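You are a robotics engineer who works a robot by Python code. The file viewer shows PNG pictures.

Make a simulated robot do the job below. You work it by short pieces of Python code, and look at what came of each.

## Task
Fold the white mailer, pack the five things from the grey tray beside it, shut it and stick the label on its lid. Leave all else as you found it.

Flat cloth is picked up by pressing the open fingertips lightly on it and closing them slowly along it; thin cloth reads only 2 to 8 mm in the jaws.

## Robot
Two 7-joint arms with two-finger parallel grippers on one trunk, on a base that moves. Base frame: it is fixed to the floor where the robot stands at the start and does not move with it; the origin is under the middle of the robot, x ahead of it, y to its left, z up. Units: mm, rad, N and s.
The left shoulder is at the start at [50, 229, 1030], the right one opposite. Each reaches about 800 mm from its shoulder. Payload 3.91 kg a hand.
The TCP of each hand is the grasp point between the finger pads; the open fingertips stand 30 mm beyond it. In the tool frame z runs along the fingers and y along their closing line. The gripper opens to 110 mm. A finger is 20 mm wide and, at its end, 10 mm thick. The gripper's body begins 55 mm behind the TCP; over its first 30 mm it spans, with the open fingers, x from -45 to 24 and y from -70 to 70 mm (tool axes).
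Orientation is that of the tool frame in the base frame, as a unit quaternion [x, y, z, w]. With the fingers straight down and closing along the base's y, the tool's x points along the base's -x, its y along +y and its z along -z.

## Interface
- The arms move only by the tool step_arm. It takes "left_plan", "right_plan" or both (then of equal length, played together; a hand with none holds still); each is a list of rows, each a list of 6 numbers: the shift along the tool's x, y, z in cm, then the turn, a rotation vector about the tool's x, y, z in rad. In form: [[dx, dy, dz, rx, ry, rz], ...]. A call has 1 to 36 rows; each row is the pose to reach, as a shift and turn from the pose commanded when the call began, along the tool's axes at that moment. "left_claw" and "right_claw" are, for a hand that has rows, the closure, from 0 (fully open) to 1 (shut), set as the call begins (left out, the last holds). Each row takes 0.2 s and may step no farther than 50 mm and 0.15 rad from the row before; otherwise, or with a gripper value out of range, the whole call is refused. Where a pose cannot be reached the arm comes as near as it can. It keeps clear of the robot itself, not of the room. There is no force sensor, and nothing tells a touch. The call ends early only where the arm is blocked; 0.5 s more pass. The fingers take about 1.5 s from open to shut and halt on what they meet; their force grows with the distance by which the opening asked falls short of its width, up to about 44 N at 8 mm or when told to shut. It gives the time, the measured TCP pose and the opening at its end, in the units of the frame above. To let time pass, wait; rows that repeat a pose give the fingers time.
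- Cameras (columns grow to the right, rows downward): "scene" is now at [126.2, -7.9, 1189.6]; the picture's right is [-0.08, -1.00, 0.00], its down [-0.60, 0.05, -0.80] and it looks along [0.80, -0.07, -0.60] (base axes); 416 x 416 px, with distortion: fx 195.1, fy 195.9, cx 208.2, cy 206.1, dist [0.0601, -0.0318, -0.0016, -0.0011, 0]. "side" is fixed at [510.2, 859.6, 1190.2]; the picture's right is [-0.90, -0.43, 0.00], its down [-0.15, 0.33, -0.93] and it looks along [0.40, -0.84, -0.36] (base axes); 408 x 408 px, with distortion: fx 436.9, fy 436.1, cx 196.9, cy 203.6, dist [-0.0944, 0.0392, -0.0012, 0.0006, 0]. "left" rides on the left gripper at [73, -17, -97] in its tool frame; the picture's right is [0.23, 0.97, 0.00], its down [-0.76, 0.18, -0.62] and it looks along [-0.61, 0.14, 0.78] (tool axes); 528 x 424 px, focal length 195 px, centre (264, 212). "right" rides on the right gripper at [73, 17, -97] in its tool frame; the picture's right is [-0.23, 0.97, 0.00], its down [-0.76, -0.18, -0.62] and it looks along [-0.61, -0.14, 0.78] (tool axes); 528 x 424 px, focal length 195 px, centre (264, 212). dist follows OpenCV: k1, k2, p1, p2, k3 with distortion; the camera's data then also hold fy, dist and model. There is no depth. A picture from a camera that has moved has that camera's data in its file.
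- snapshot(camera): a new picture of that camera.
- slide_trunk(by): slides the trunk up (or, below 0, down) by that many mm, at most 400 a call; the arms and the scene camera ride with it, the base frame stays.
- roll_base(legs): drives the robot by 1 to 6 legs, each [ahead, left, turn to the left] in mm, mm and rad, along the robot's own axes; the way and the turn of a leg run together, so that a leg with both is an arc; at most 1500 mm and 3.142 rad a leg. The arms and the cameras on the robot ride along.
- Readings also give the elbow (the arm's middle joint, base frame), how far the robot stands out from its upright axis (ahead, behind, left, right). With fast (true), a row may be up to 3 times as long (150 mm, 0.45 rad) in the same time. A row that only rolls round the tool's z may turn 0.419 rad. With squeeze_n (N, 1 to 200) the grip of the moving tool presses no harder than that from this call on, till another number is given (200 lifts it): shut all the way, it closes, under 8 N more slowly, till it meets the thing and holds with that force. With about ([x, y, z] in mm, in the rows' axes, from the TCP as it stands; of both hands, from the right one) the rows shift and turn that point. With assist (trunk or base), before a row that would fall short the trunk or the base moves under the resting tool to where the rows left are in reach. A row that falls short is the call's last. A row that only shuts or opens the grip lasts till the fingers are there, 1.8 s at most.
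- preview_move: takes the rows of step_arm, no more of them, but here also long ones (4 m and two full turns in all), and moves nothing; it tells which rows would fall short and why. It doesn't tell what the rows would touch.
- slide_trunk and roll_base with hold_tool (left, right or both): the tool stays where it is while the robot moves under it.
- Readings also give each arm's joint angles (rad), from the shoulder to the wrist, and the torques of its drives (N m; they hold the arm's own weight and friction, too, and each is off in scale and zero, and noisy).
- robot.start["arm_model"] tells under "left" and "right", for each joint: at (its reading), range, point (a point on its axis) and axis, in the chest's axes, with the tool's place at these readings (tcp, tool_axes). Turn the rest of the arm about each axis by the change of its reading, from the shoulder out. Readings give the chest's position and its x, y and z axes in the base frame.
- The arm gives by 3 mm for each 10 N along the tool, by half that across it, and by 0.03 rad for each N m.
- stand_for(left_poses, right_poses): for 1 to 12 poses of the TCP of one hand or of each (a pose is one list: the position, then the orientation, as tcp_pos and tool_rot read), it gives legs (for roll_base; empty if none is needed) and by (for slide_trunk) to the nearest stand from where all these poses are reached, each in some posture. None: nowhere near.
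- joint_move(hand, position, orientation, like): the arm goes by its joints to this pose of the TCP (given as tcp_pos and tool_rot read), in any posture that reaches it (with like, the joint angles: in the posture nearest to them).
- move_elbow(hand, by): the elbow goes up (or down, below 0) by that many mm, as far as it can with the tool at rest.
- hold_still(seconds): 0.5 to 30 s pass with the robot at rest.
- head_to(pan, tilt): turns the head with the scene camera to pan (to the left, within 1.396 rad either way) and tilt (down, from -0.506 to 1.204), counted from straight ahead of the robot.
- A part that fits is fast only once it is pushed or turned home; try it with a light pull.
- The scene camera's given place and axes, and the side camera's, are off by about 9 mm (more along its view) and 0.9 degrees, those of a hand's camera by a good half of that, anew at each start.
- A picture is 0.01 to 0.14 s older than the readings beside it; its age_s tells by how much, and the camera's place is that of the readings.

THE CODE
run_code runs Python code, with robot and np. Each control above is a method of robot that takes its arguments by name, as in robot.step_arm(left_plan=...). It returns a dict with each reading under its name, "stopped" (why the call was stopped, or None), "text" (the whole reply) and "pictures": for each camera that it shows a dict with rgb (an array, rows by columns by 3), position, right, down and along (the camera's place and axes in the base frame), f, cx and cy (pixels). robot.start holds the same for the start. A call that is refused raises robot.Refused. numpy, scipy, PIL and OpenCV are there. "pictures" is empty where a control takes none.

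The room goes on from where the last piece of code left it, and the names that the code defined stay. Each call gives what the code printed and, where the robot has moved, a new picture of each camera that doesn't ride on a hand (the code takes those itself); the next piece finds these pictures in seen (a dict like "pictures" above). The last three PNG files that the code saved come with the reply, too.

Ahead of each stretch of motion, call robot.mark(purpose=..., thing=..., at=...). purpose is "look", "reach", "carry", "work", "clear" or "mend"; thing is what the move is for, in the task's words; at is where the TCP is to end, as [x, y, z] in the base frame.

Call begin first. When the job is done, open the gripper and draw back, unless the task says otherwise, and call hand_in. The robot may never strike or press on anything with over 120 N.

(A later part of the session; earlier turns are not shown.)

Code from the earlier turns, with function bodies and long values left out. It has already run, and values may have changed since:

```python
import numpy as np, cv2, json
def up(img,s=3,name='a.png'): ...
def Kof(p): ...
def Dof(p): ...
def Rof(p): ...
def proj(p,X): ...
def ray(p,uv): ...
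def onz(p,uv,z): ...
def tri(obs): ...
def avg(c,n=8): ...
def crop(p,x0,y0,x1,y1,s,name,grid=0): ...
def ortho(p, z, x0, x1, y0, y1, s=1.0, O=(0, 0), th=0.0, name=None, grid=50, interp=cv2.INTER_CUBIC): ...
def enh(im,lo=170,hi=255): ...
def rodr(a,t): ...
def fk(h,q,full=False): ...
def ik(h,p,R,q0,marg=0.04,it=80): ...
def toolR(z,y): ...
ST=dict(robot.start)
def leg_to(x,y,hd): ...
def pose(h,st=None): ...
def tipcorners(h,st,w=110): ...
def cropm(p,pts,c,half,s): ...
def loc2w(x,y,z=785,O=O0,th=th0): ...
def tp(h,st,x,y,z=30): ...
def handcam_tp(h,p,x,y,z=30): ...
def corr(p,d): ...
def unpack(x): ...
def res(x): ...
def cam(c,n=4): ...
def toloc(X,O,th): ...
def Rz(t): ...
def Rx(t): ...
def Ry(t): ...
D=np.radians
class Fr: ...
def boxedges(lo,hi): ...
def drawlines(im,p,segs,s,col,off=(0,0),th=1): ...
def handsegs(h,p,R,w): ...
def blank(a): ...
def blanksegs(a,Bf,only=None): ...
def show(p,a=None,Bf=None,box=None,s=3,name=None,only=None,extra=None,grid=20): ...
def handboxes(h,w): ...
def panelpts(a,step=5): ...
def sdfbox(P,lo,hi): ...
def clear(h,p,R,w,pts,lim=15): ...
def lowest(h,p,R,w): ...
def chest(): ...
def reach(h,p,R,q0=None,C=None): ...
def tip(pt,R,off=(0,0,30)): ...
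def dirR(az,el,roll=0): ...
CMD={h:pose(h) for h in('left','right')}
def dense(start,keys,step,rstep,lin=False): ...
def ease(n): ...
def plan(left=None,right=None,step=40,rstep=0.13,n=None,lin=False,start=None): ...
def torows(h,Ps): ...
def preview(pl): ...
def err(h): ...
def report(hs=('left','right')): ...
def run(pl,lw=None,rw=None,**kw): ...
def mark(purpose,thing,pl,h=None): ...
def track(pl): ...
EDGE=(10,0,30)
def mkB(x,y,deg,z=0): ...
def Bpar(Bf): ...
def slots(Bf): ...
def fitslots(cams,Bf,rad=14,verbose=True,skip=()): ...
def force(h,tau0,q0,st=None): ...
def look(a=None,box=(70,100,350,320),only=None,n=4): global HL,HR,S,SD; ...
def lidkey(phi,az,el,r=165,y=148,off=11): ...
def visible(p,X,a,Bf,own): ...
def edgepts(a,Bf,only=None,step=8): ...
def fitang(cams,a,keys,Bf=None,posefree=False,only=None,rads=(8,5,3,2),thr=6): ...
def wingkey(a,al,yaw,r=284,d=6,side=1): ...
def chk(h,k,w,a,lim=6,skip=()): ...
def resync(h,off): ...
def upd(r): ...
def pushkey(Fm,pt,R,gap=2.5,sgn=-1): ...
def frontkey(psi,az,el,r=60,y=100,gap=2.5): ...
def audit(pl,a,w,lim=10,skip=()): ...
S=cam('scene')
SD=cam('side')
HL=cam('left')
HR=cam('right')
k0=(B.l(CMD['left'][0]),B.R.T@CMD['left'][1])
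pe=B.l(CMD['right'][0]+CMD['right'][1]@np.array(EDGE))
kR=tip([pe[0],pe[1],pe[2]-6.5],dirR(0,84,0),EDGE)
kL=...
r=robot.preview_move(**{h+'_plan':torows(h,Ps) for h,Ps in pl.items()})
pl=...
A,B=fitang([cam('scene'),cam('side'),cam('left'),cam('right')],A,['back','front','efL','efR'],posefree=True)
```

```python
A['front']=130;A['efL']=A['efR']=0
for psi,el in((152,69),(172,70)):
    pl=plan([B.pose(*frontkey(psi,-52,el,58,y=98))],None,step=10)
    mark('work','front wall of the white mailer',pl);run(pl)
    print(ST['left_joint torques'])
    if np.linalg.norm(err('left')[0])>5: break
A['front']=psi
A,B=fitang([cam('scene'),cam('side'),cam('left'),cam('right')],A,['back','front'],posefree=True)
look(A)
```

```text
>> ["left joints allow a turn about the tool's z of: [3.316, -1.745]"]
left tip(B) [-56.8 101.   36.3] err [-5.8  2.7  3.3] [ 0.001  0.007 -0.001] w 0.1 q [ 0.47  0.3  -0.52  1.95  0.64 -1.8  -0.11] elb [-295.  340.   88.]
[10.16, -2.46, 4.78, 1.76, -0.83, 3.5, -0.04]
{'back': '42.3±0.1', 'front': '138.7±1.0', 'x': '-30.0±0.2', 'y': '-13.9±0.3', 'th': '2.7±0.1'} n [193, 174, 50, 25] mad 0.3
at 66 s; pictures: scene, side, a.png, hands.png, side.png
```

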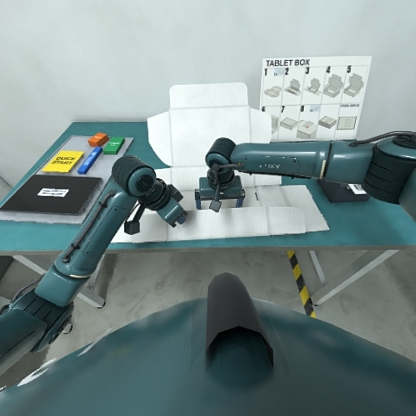

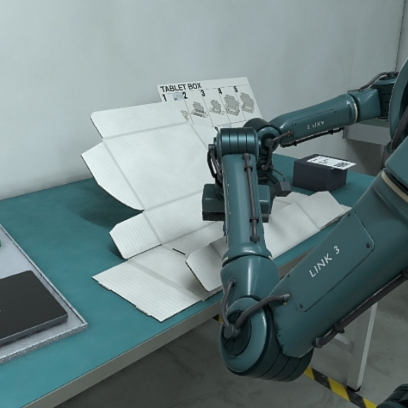

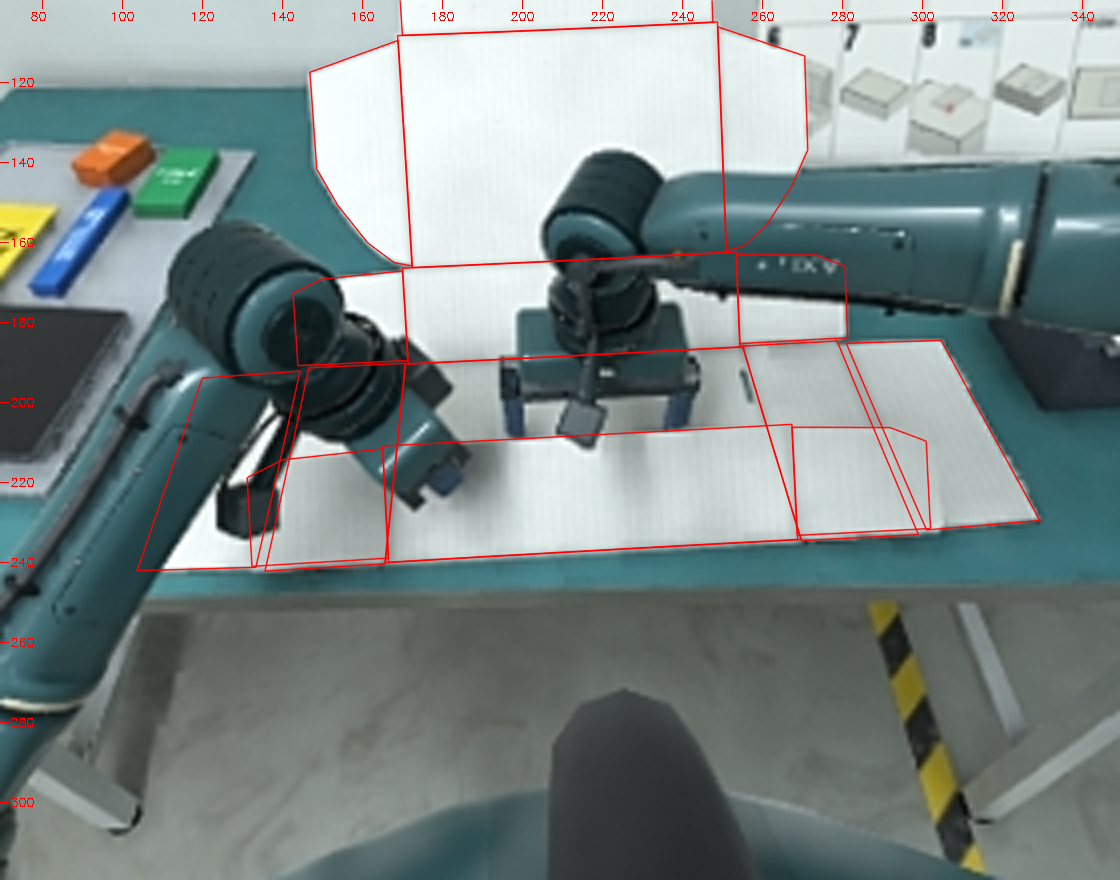

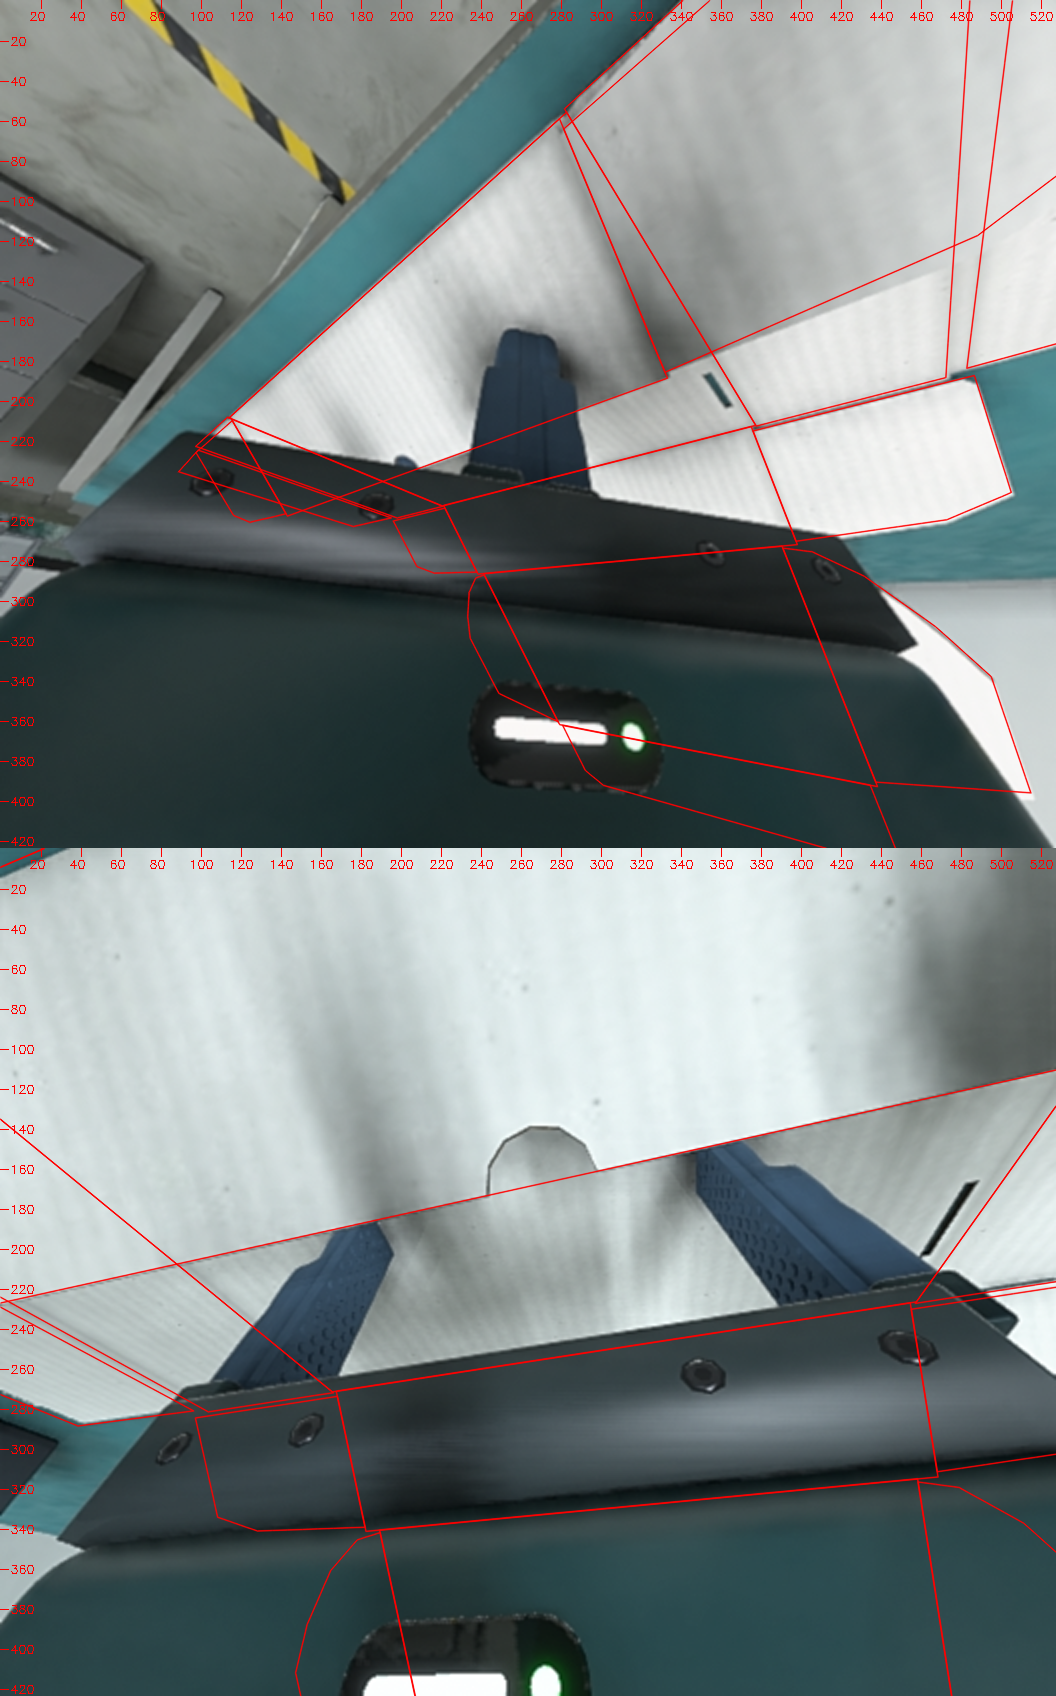

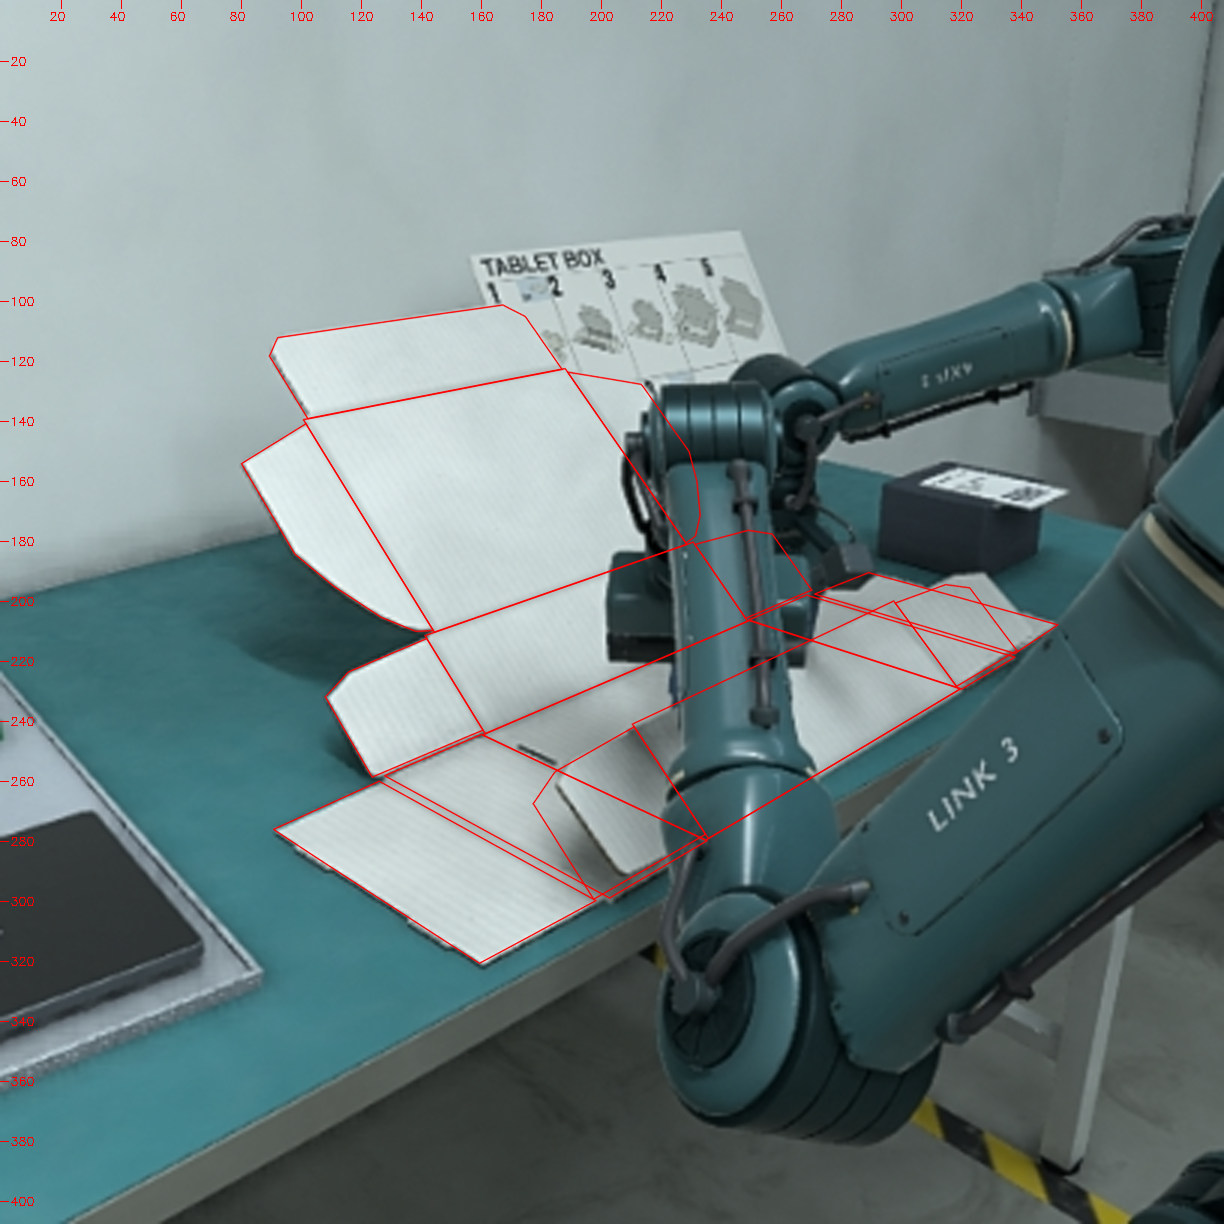

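```python
pl=plan([B.pose(*frontkey(psi,az,el,r_,y=105)) for psi,az,el,r_ in((115,-52,62,62),(80,-54,54,66),(48,-58,46,74))],None,step=25);audit(pl,dict(A,front=140),0,-5)
mark('clear','front wall of the white mailer',pl);run(pl)
print(ST['left_joint torques'])
S=cam('scene');SD=cam('side');HL=cam('left');HR=cam('right')
for f0 in(55,70,85):
    A_,B_=fitang([S,SD,HL,HR],dict(A,front=f0),['back','front','efL','efR'],posefree=True)
look(None)
```

```text
>> ["left joints allow a turn about the tool's z of: [4.538, -1.571]"]
left tip(B) [-162.1  104.2   46. ] err [-1.4 -0.9  1.9] [ 0.002 -0.    -0.001] w 0.1 q [-0.09  0.52 -0.33  2.41  0.72 -1.33 -0.25] elb [-449.  411.   74.]
[3.58, 0.9, 3.57, 5.85, 0.01, 0.65, 0.09]
{'back': '42.4±0.1', 'front': '59.4±0.4', 'efL': '-2.6±0.4', 'efR': '-0.4±0.6', 'x': '-32.1±0.3', 'y': '-14.9±0.3', 'th': '2.6±0.1'} n [270, 194, 95, 2] mad 0.25
{'back': '42.3±0.1', 'front': '72.8±0.3', 'efL': '-3.7±0.4', 'efR': '-2.6±0.5', 'x': '-31.7±0.3', 'y': '-15.0±0.3', 'th': '2.7±0.1'} n [265, 220, 96, 2] mad 0.26
{'back': '42.3±0.1', 'front': '72.8±0.3', 'efL': '-3.7±0.4', 'efR': '-2.6±0.5', 'x': '-31.7±0.3', 'y': '-15.0±0.3', 'th': '2.7±0.1'} n [265, 220, 96, 2] mad 0.25
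at 68 s; pictures: scene, side, a.png, hands.png, side.png
```

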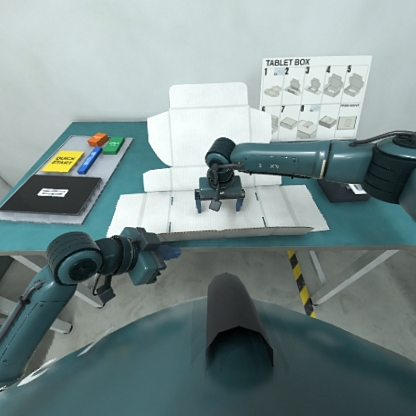

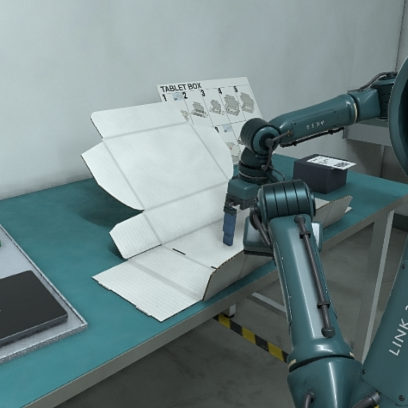

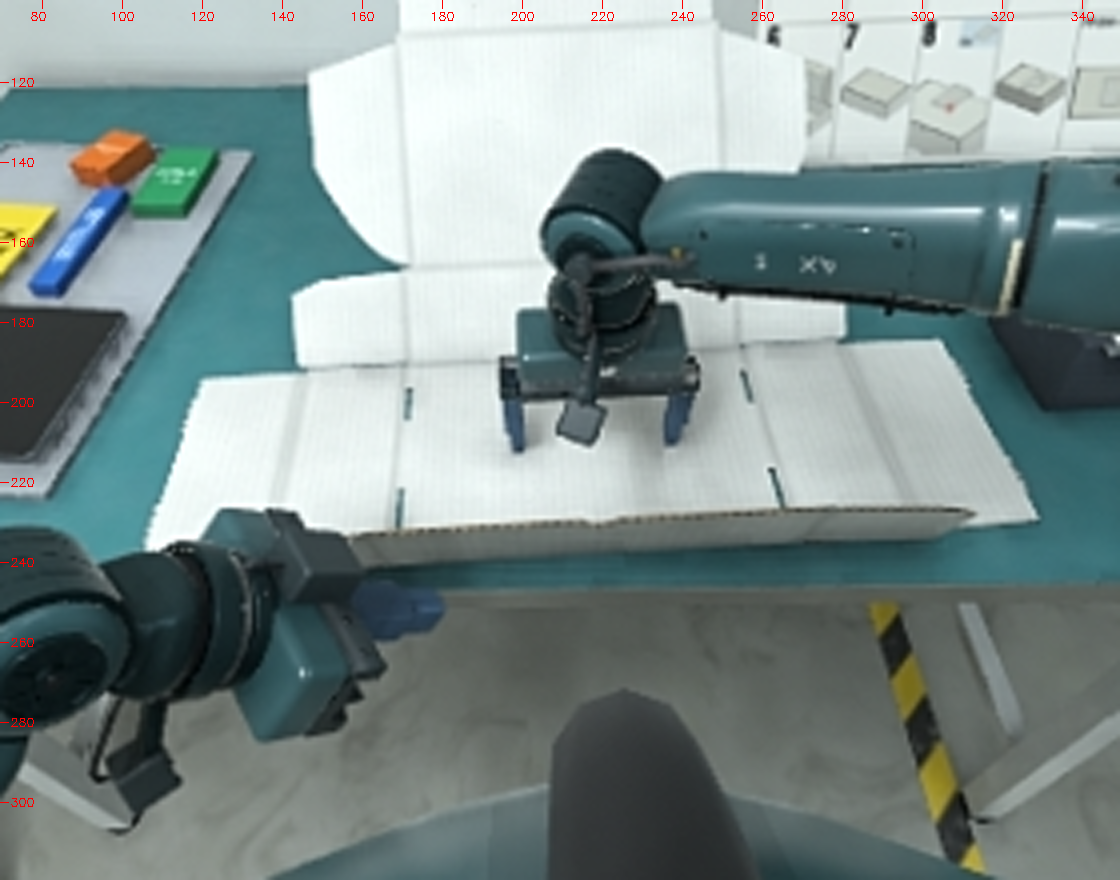

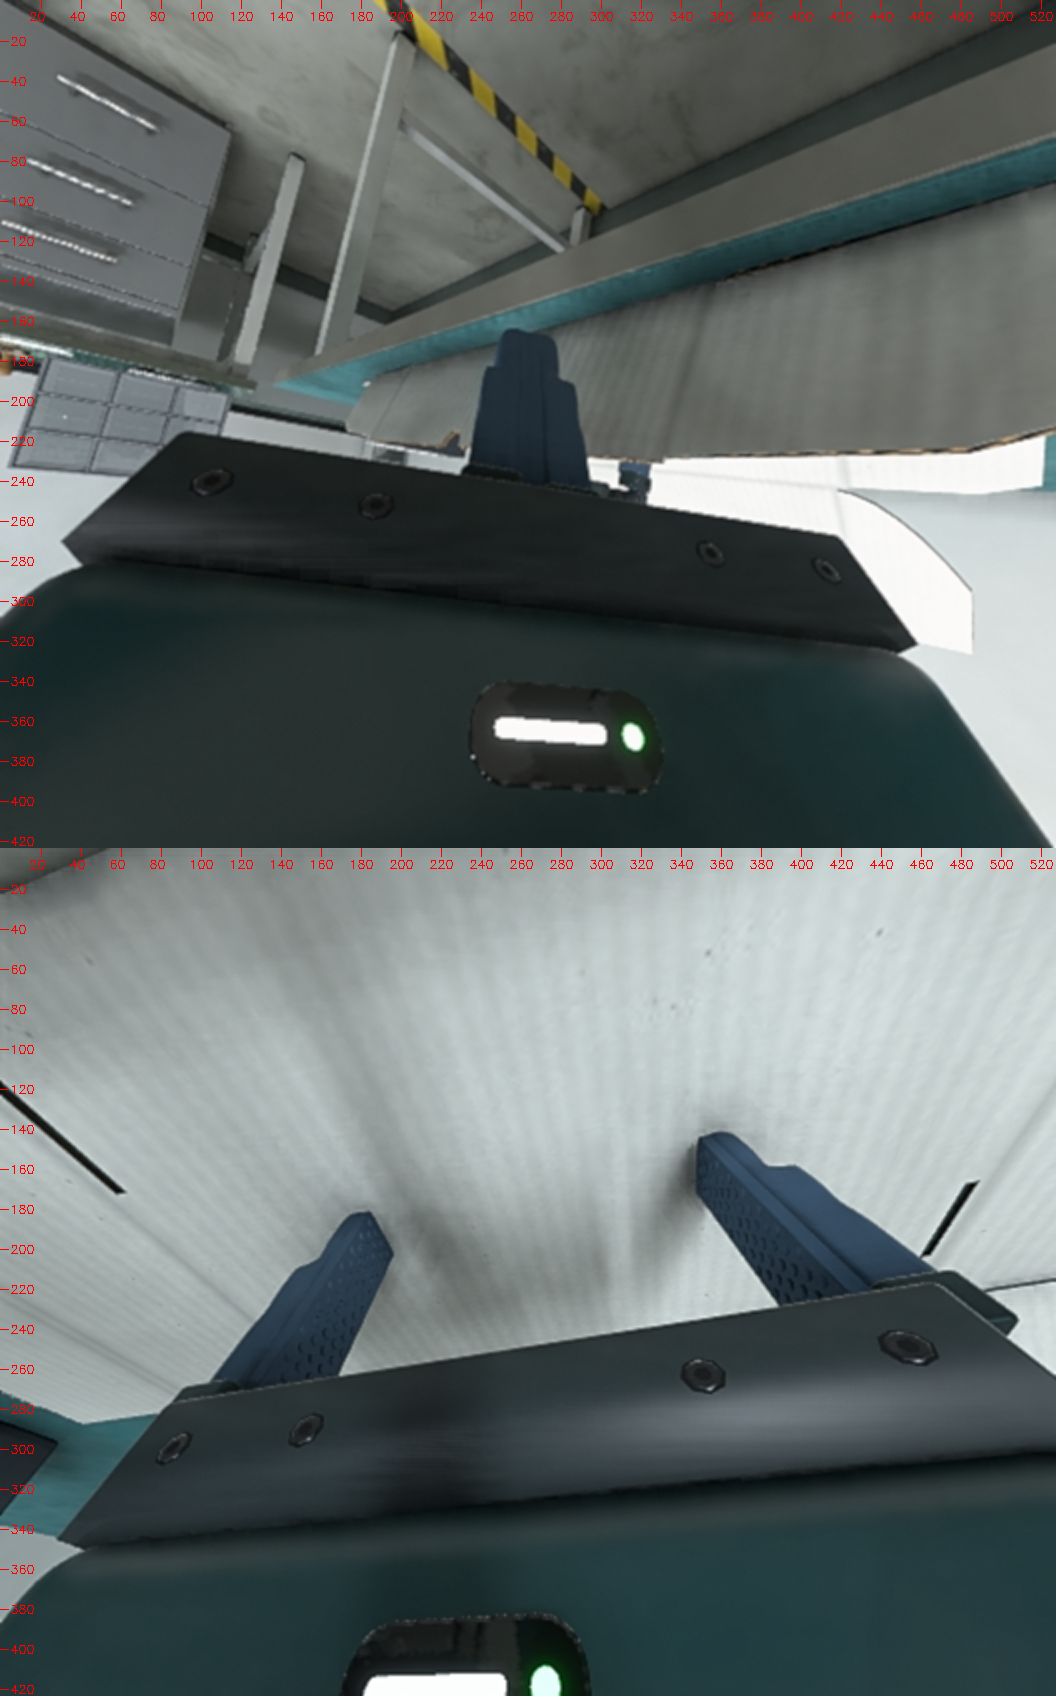

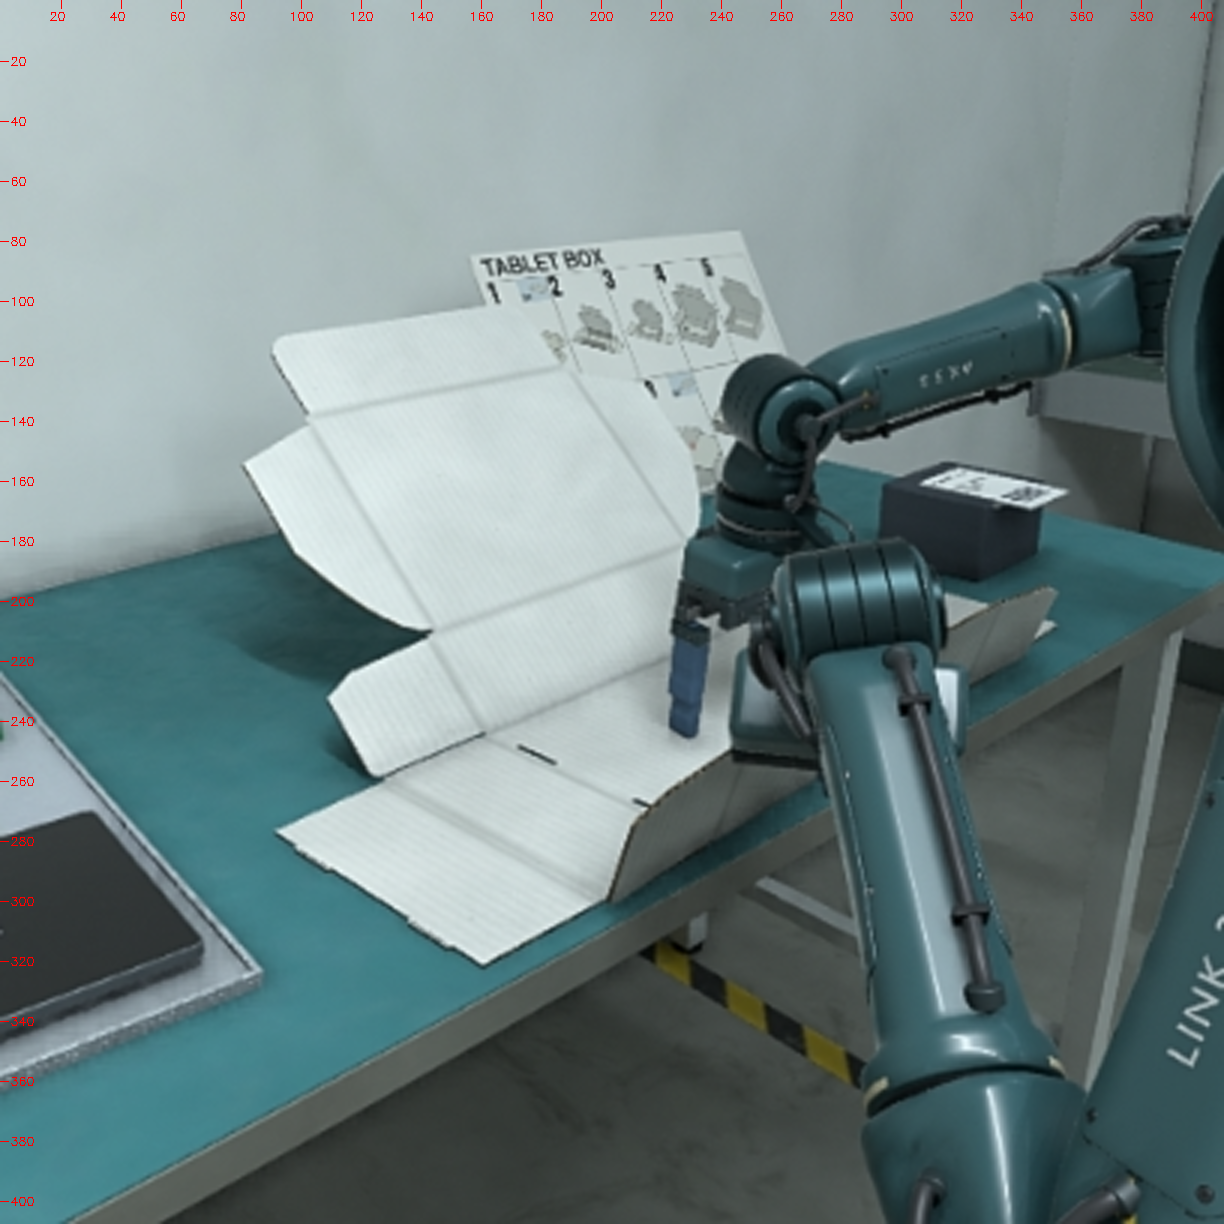

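```python
A,B=A_,B_;A['efL']=A['efR']=-3
def fwall(psi,eta,y,r,w,side=1):
    "hand parallel to the front wall; eta: inner pad of the rear finger; camera outward"
    u=np.array([-np.cos(D(psi)),0,np.sin(D(psi))]);n=np.array([np.sin(D(psi)),0,np.cos(D(psi))])
    R=toolR(-u,side*n);return tip(np.array([-99,side*y,0])+r*u+(eta-w/2)*n,R)
w=66
kL=[fwall(70,-32,150,45,w),fwall(73,-28,204,27,w)]
pl=plan([B.pose(*k) for k in kL],None,step=30);audit(pl,A,w,8);preview(pl)
EP=[(5,212),(38,198),(56,168),(58,135),(55,100)]
pl2=plan([B.pose(*fwall(73,e,y,25,w)) for e,y in EP],None,step=20,start={'left':pl['left'][-1]});audit(pl2,A,w,8,('efL',))
preview({'left':pl['left']+pl2['left']})
def handdist(kl,wl,kr,wr):
    best=(1e9,)
    for k,(lo,hi) in handboxes('left',wl).items():
        g=np.stack(np.meshgrid(*[np.linspace(lo[i],hi[i],6) for i in range(3)]),-1).reshape(-1,3)@kl[1].T+kl[0];Q=(g-kr[0])@kr[1]
        for k2,(l2,h2) in handboxes('right',wr).items():
            d=sdfbox(Q,l2,h2).min()
            if d<best[0]:best=(round(float(d),1),k,k2)
    return best
print(handdist(pl2['left'][-1],w,CMD['right'],110))
```

```text
left 0 [-163.  106.   43.] [(5.6, 'front', 'F+'), (6.9, 'front', 'f+'), (7.4, 'efL', 'F+')] ik 0.0 elbow [-491.  374.   75.]
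preview 10 rows: every row is in reach
left 6 [-82. 148.  31.] [(7.8, 'front', 'F-'), (7.9, 'front', 'f-')] ik 0.0 elbow [-334.  354.  114.]
preview 20 rows: every row is in reach
(18.3, 'house', 'wrist')
at 68 s; pictures: scene, side
```

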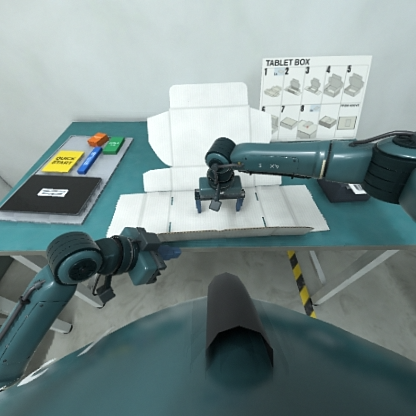

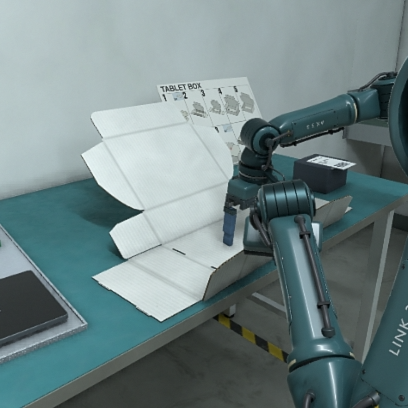

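```python
kL=[fwall(68,-30,140,55,w),fwall(73,-24,202,28,w)]
pl=plan([B.pose(*k) for k in kL],None,step=30)
mark('reach','left front ear of the white mailer',pl);run(pl,lw=w)
pl2=plan([B.pose(*fwall(73,e,y,25,w)) for e,y in EP],None,step=20)
mark('work','left front ear of the white mailer',pl2);run(pl2)
print(ST['left_joint torques'])
S=cam('scene');SD=cam('side');HL=cam('left');HR=cam('right')
A_,B_=fitang([S,SD,HL,HR],dict(A,front=68,efL=135),['back','front','efL','efR'],posefree=True)
look(A_)
```

```text
>> ["left joints allow a turn about the tool's z of: [2.967, -4.363]"]
left tip(B) [-163.1  200.1   10.8] err [-1.2 -1.9  0.7] [-0.     0.006 -0.004] w 66.1 q [ 0.28  0.71 -0.71  2.38  0.52 -1.84 -0.53] elb [-359.  449.  119.]
>> ["left joints allow a turn about the tool's z of: [2.967, -3.665]"]
left tip(B) [-85.1 100.   32. ] err [ 0.2 -0.2  1.7] [0.004 0.003 0.002] w 66.1 q [ 0.59  0.33 -0.85  2.02  0.46 -1.95 -0.54] elb [-270.  340.  107.]
[8.19, -1.42, 5.7, 4.52, -0.06, 0.35, -0.02]
{'back': '42.3±0.1', 'front': '72.7±0.2', 'efL': '135.9±0.3', 'efR': '-2.8±0.7', 'x': '-30.0±0.3', 'y': '-14.9±0.3', 'th': '2.8±0.1'} n [174, 154, 50, 6] mad 0.26
at 73 s; pictures: scene, side, a.png, hands.png, side.png
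```

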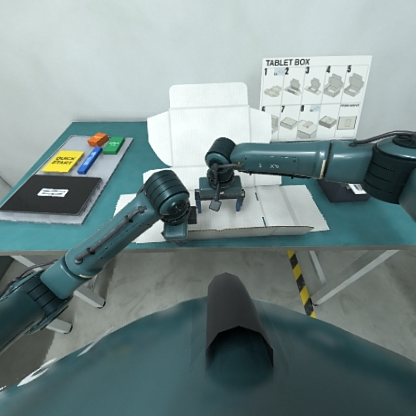

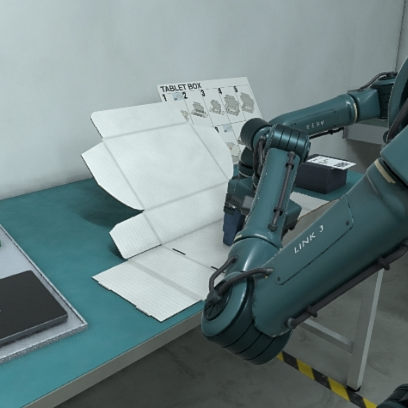

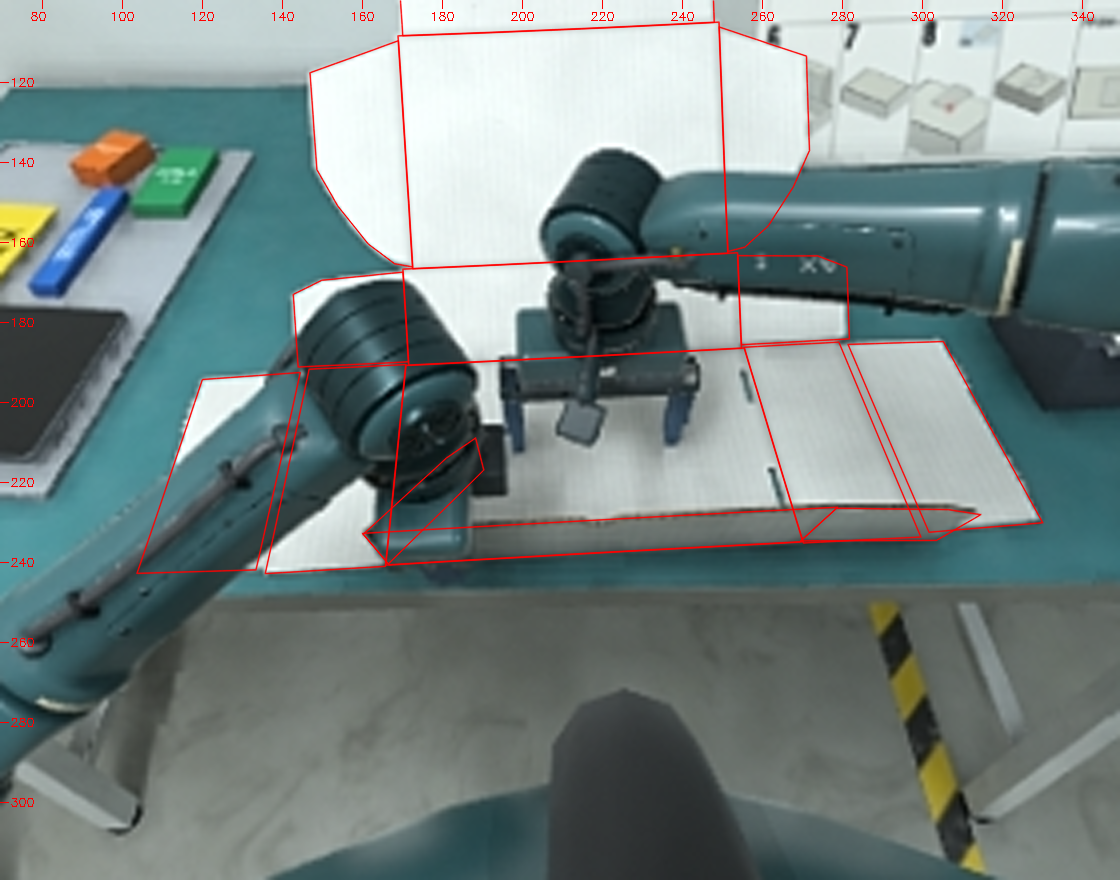

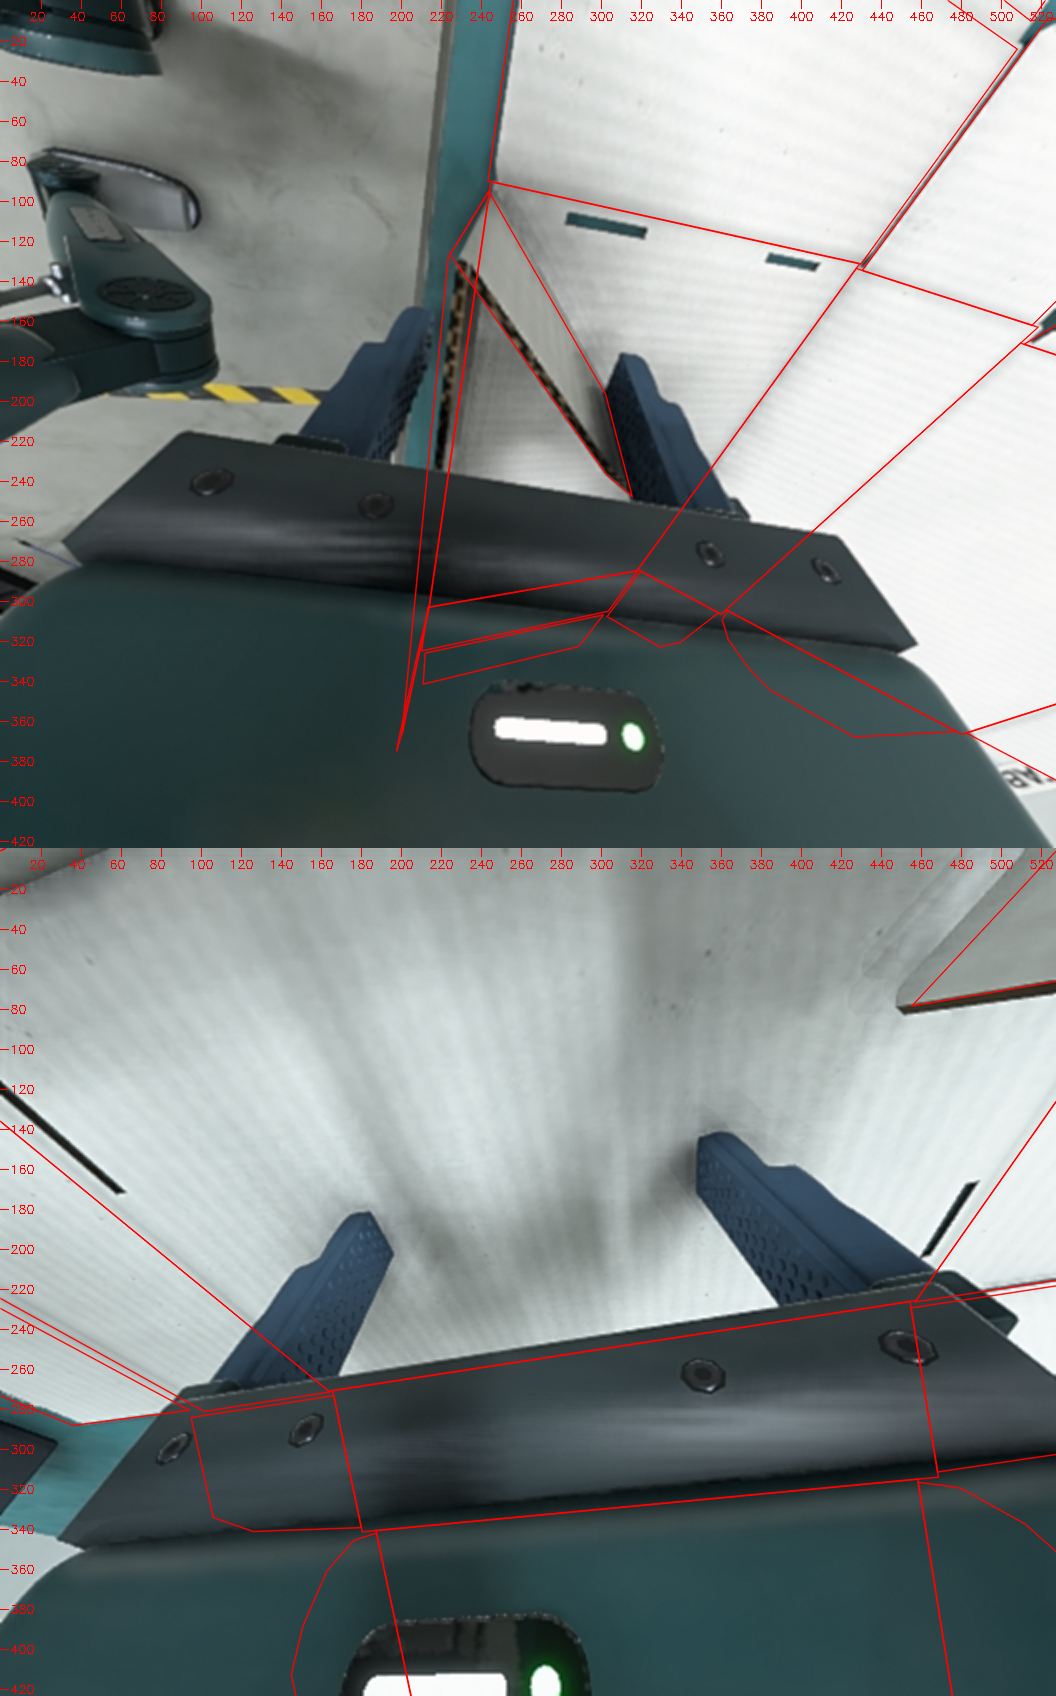

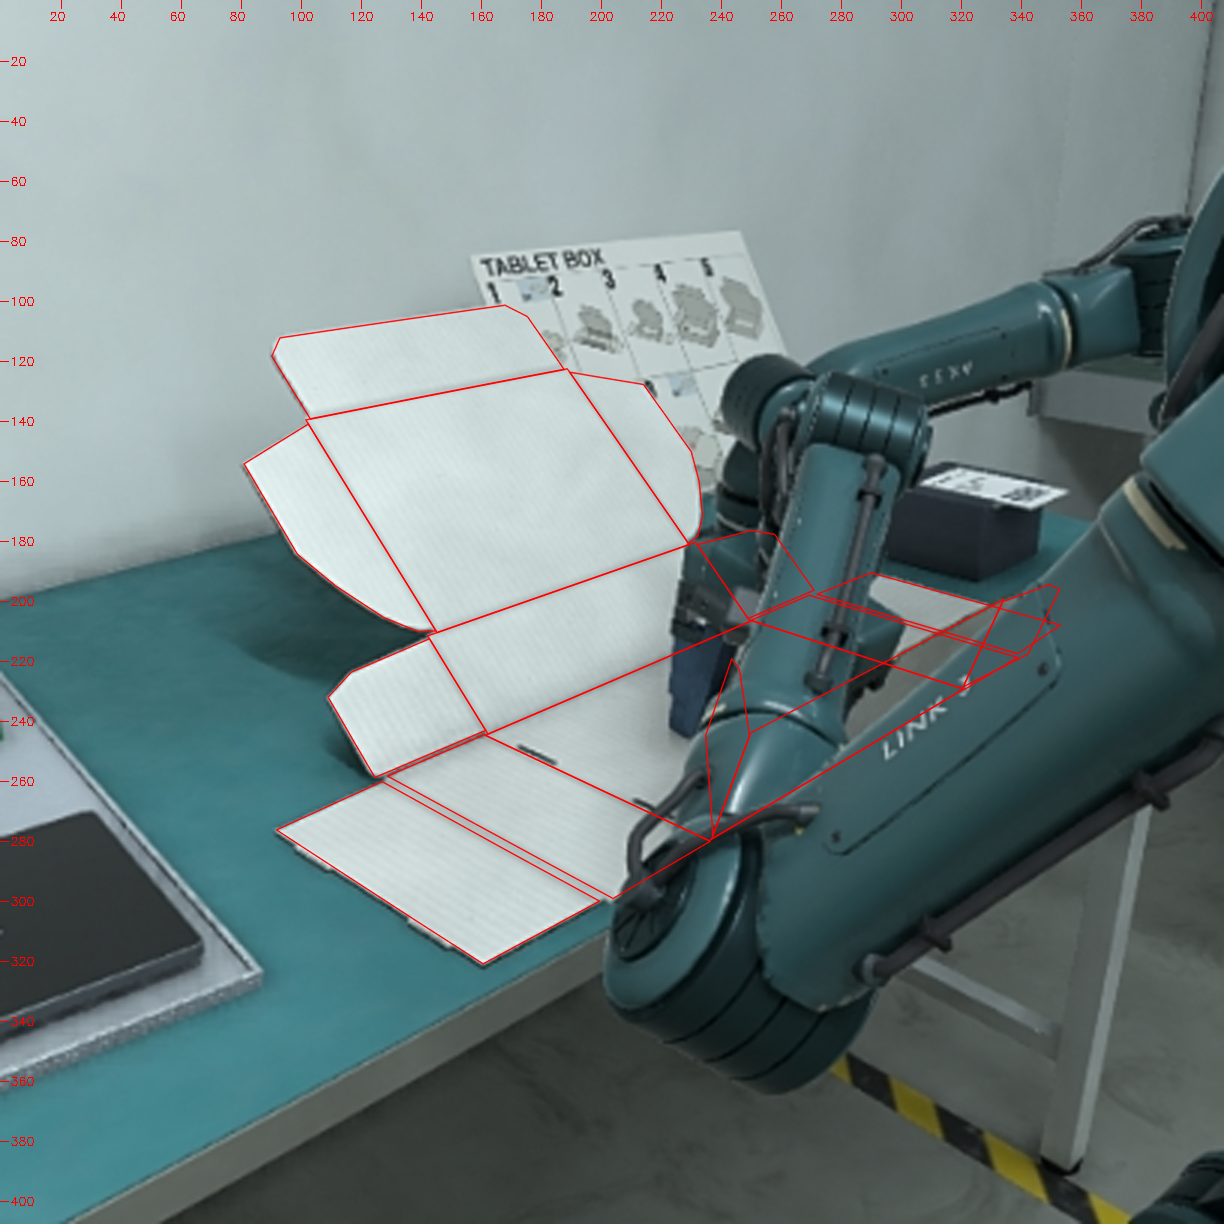

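```python
A,B=A_,B_
k=fwall(73,0.5+3,96,25,6)
pl=plan([B.pose(*k)],None,n=4)
mark('work','left front ear of the white mailer',pl);run(pl,lw=0,squeeze_n=10)
print(ST['left_joint torques'])
S=cam('scene');SD=cam('side');HL=cam('left');HR=cam('right')
A_,B_=fitang([S,SD,HR],dict(A,efL=175),['back','front','efR'],posefree=True)
show(HL,A_,B_,s=2,name='hl.png');
```

```text
>> ["left joints allow a turn about the tool's z of: [3.491, -3.665]"]
left tip(B) [-105.7   94.8   24.6] err [ 0.1 -1.2  0.6] [0. 0. 0.] w 48.9 q [ 0.55  0.34 -0.88  2.07  0.43 -1.96 -0.5 ] elb [-277.  339.  101.]
[7.02, -0.89, 5.03, 4.15, -0.13, 0.06, 0.0]
{'back': '42.4±0.1', 'front': '66.2±0.4', 'efR': '-1.1±0.7', 'x': '-32.2±0.4', 'y': '-14.1±0.4', 'th': '2.7±0.1'} n [190, 156, 2] mad 0.22
at 75 s; pictures: scene, side, hl.png
```

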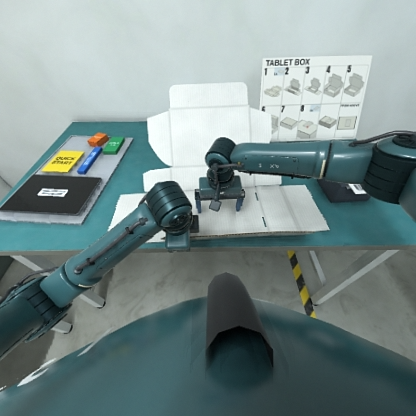

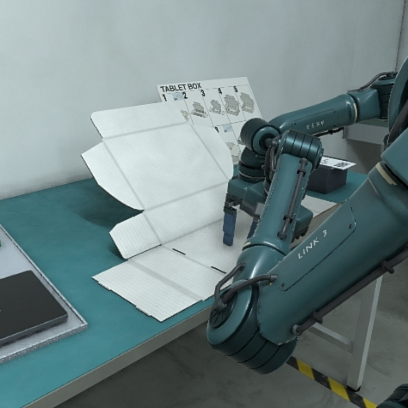

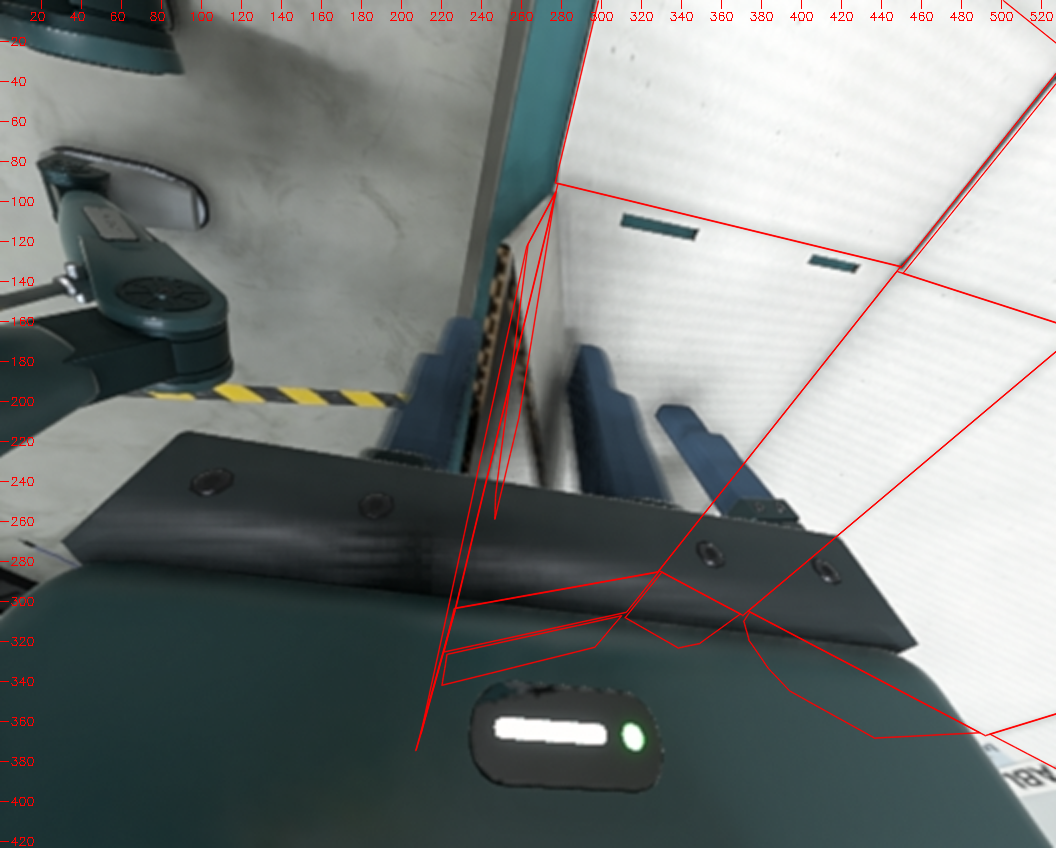

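```python
HL=cam('left');show(HL,None,B_,(160,60,400,280),4,name='hl.png');print(HL['age_s'])
r=upd(robot.hold_still(seconds=0.5));report();print(ST['time'])
HL=cam('left');show(HL,None,B_,(160,60,400,280),4,name='hl2.png');
```

```text
0.073
left tip(B) [-105.8   95.2   24.9] err [ 0.3 -0.9  0.9] [ 0.003  0.006 -0.001] w 23.3 q [ 0.56  0.33 -0.88  2.07  0.44 -1.96 -0.5 ] elb [-279.  345.  101.]
right tip(B) [ 2.  -9.3  0.5] err [ 4.3 -0.8  5.1] [ 0.    -0.005  0.001] w 110.1 q [ 1.38  0.22 -1.71  1.32 -1.81  1.3  -2.03] elb [-176. -260.  285.]
75.8
at 76 s; pictures: scene, side, hl.png, hl2.png
```

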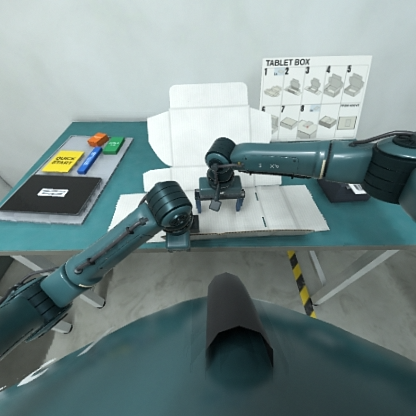

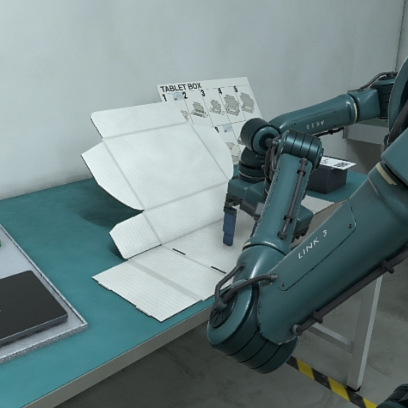

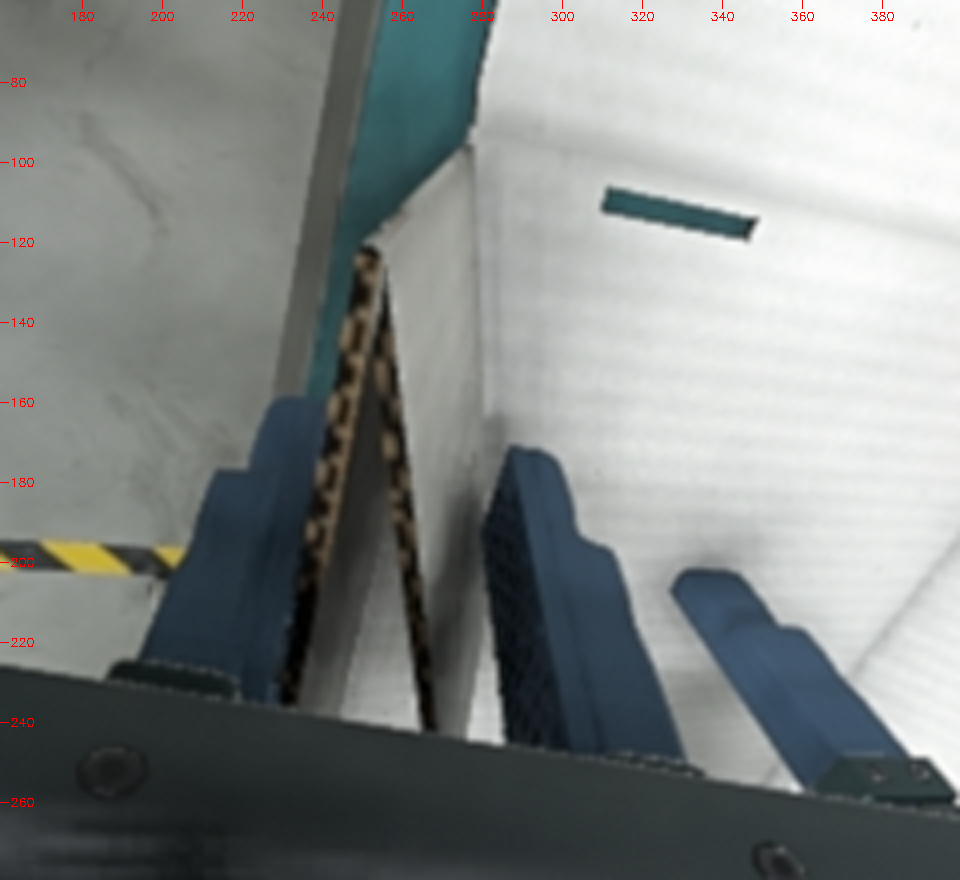

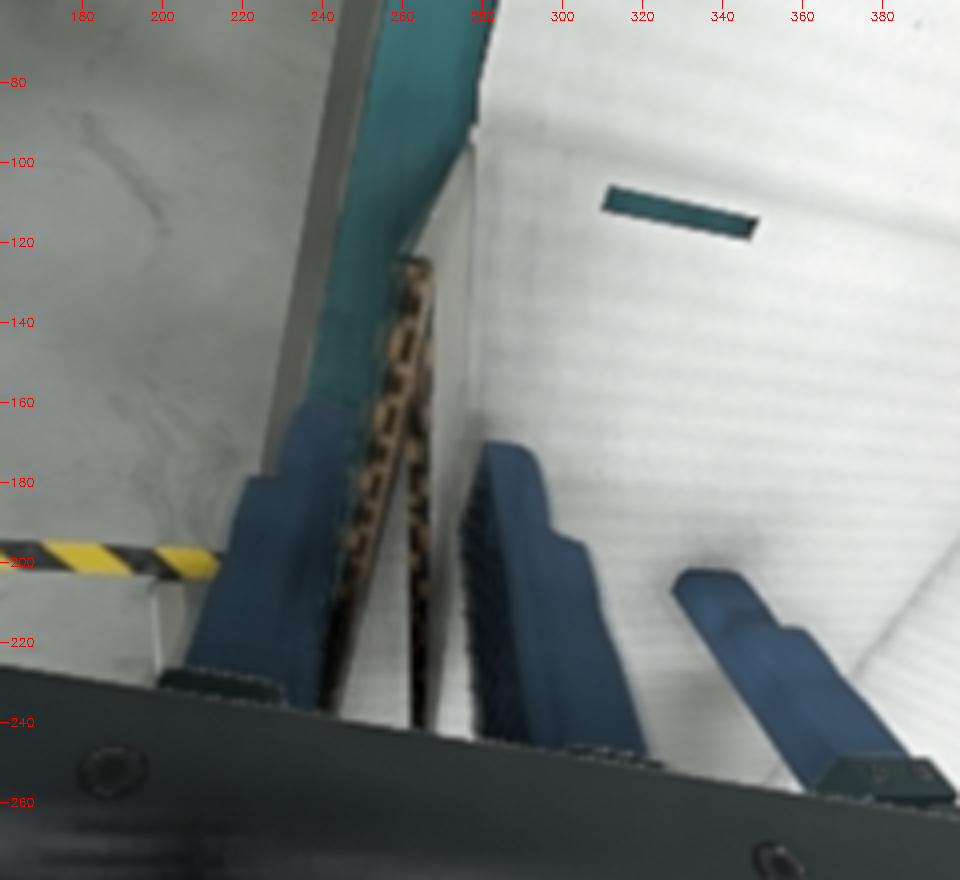

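```python
B=mkB(-31.3,-14.6,2.7);Bn=mkB(-95,-6,0)
def hold(k,n): return [k]*n
kRn=tip([0,-20,-5.5],dirR(0,84,0),EDGE)
peR=B.l(CMD['right'][0]+CMD['right'][1]@np.array(EDGE));print(peR)
up1=(CMD['right'][0]+[0,0,16],CMD['right'][1])
p1=plan(None,[up1],n=3);p1['left']=hold(CMD['left'],3)
st={'left':CMD['left'],'right':up1}
kLn=Bn.pose(*fwall(70,3.5,96,25,6))
p2=plan([kLn],[Bn.pose(kRn[0]+[0,0,16],kRn[1])],step=14,start=st)
pl={h:p1[h]+p2[h] for h in p1};preview(pl);track(pl)
```

```text
[-11.038  -8.667  -5.721]
preview 9 rows: every row is in reach
right own ik end [ 1.4   0.3  -1.73  1.6  -1.85  1.35 -1.79] bad []
left own ik end [ 0.46  0.46 -0.98  2.32  0.38 -1.97 -0.41] bad []
at 76 s; pictures: scene, side
```

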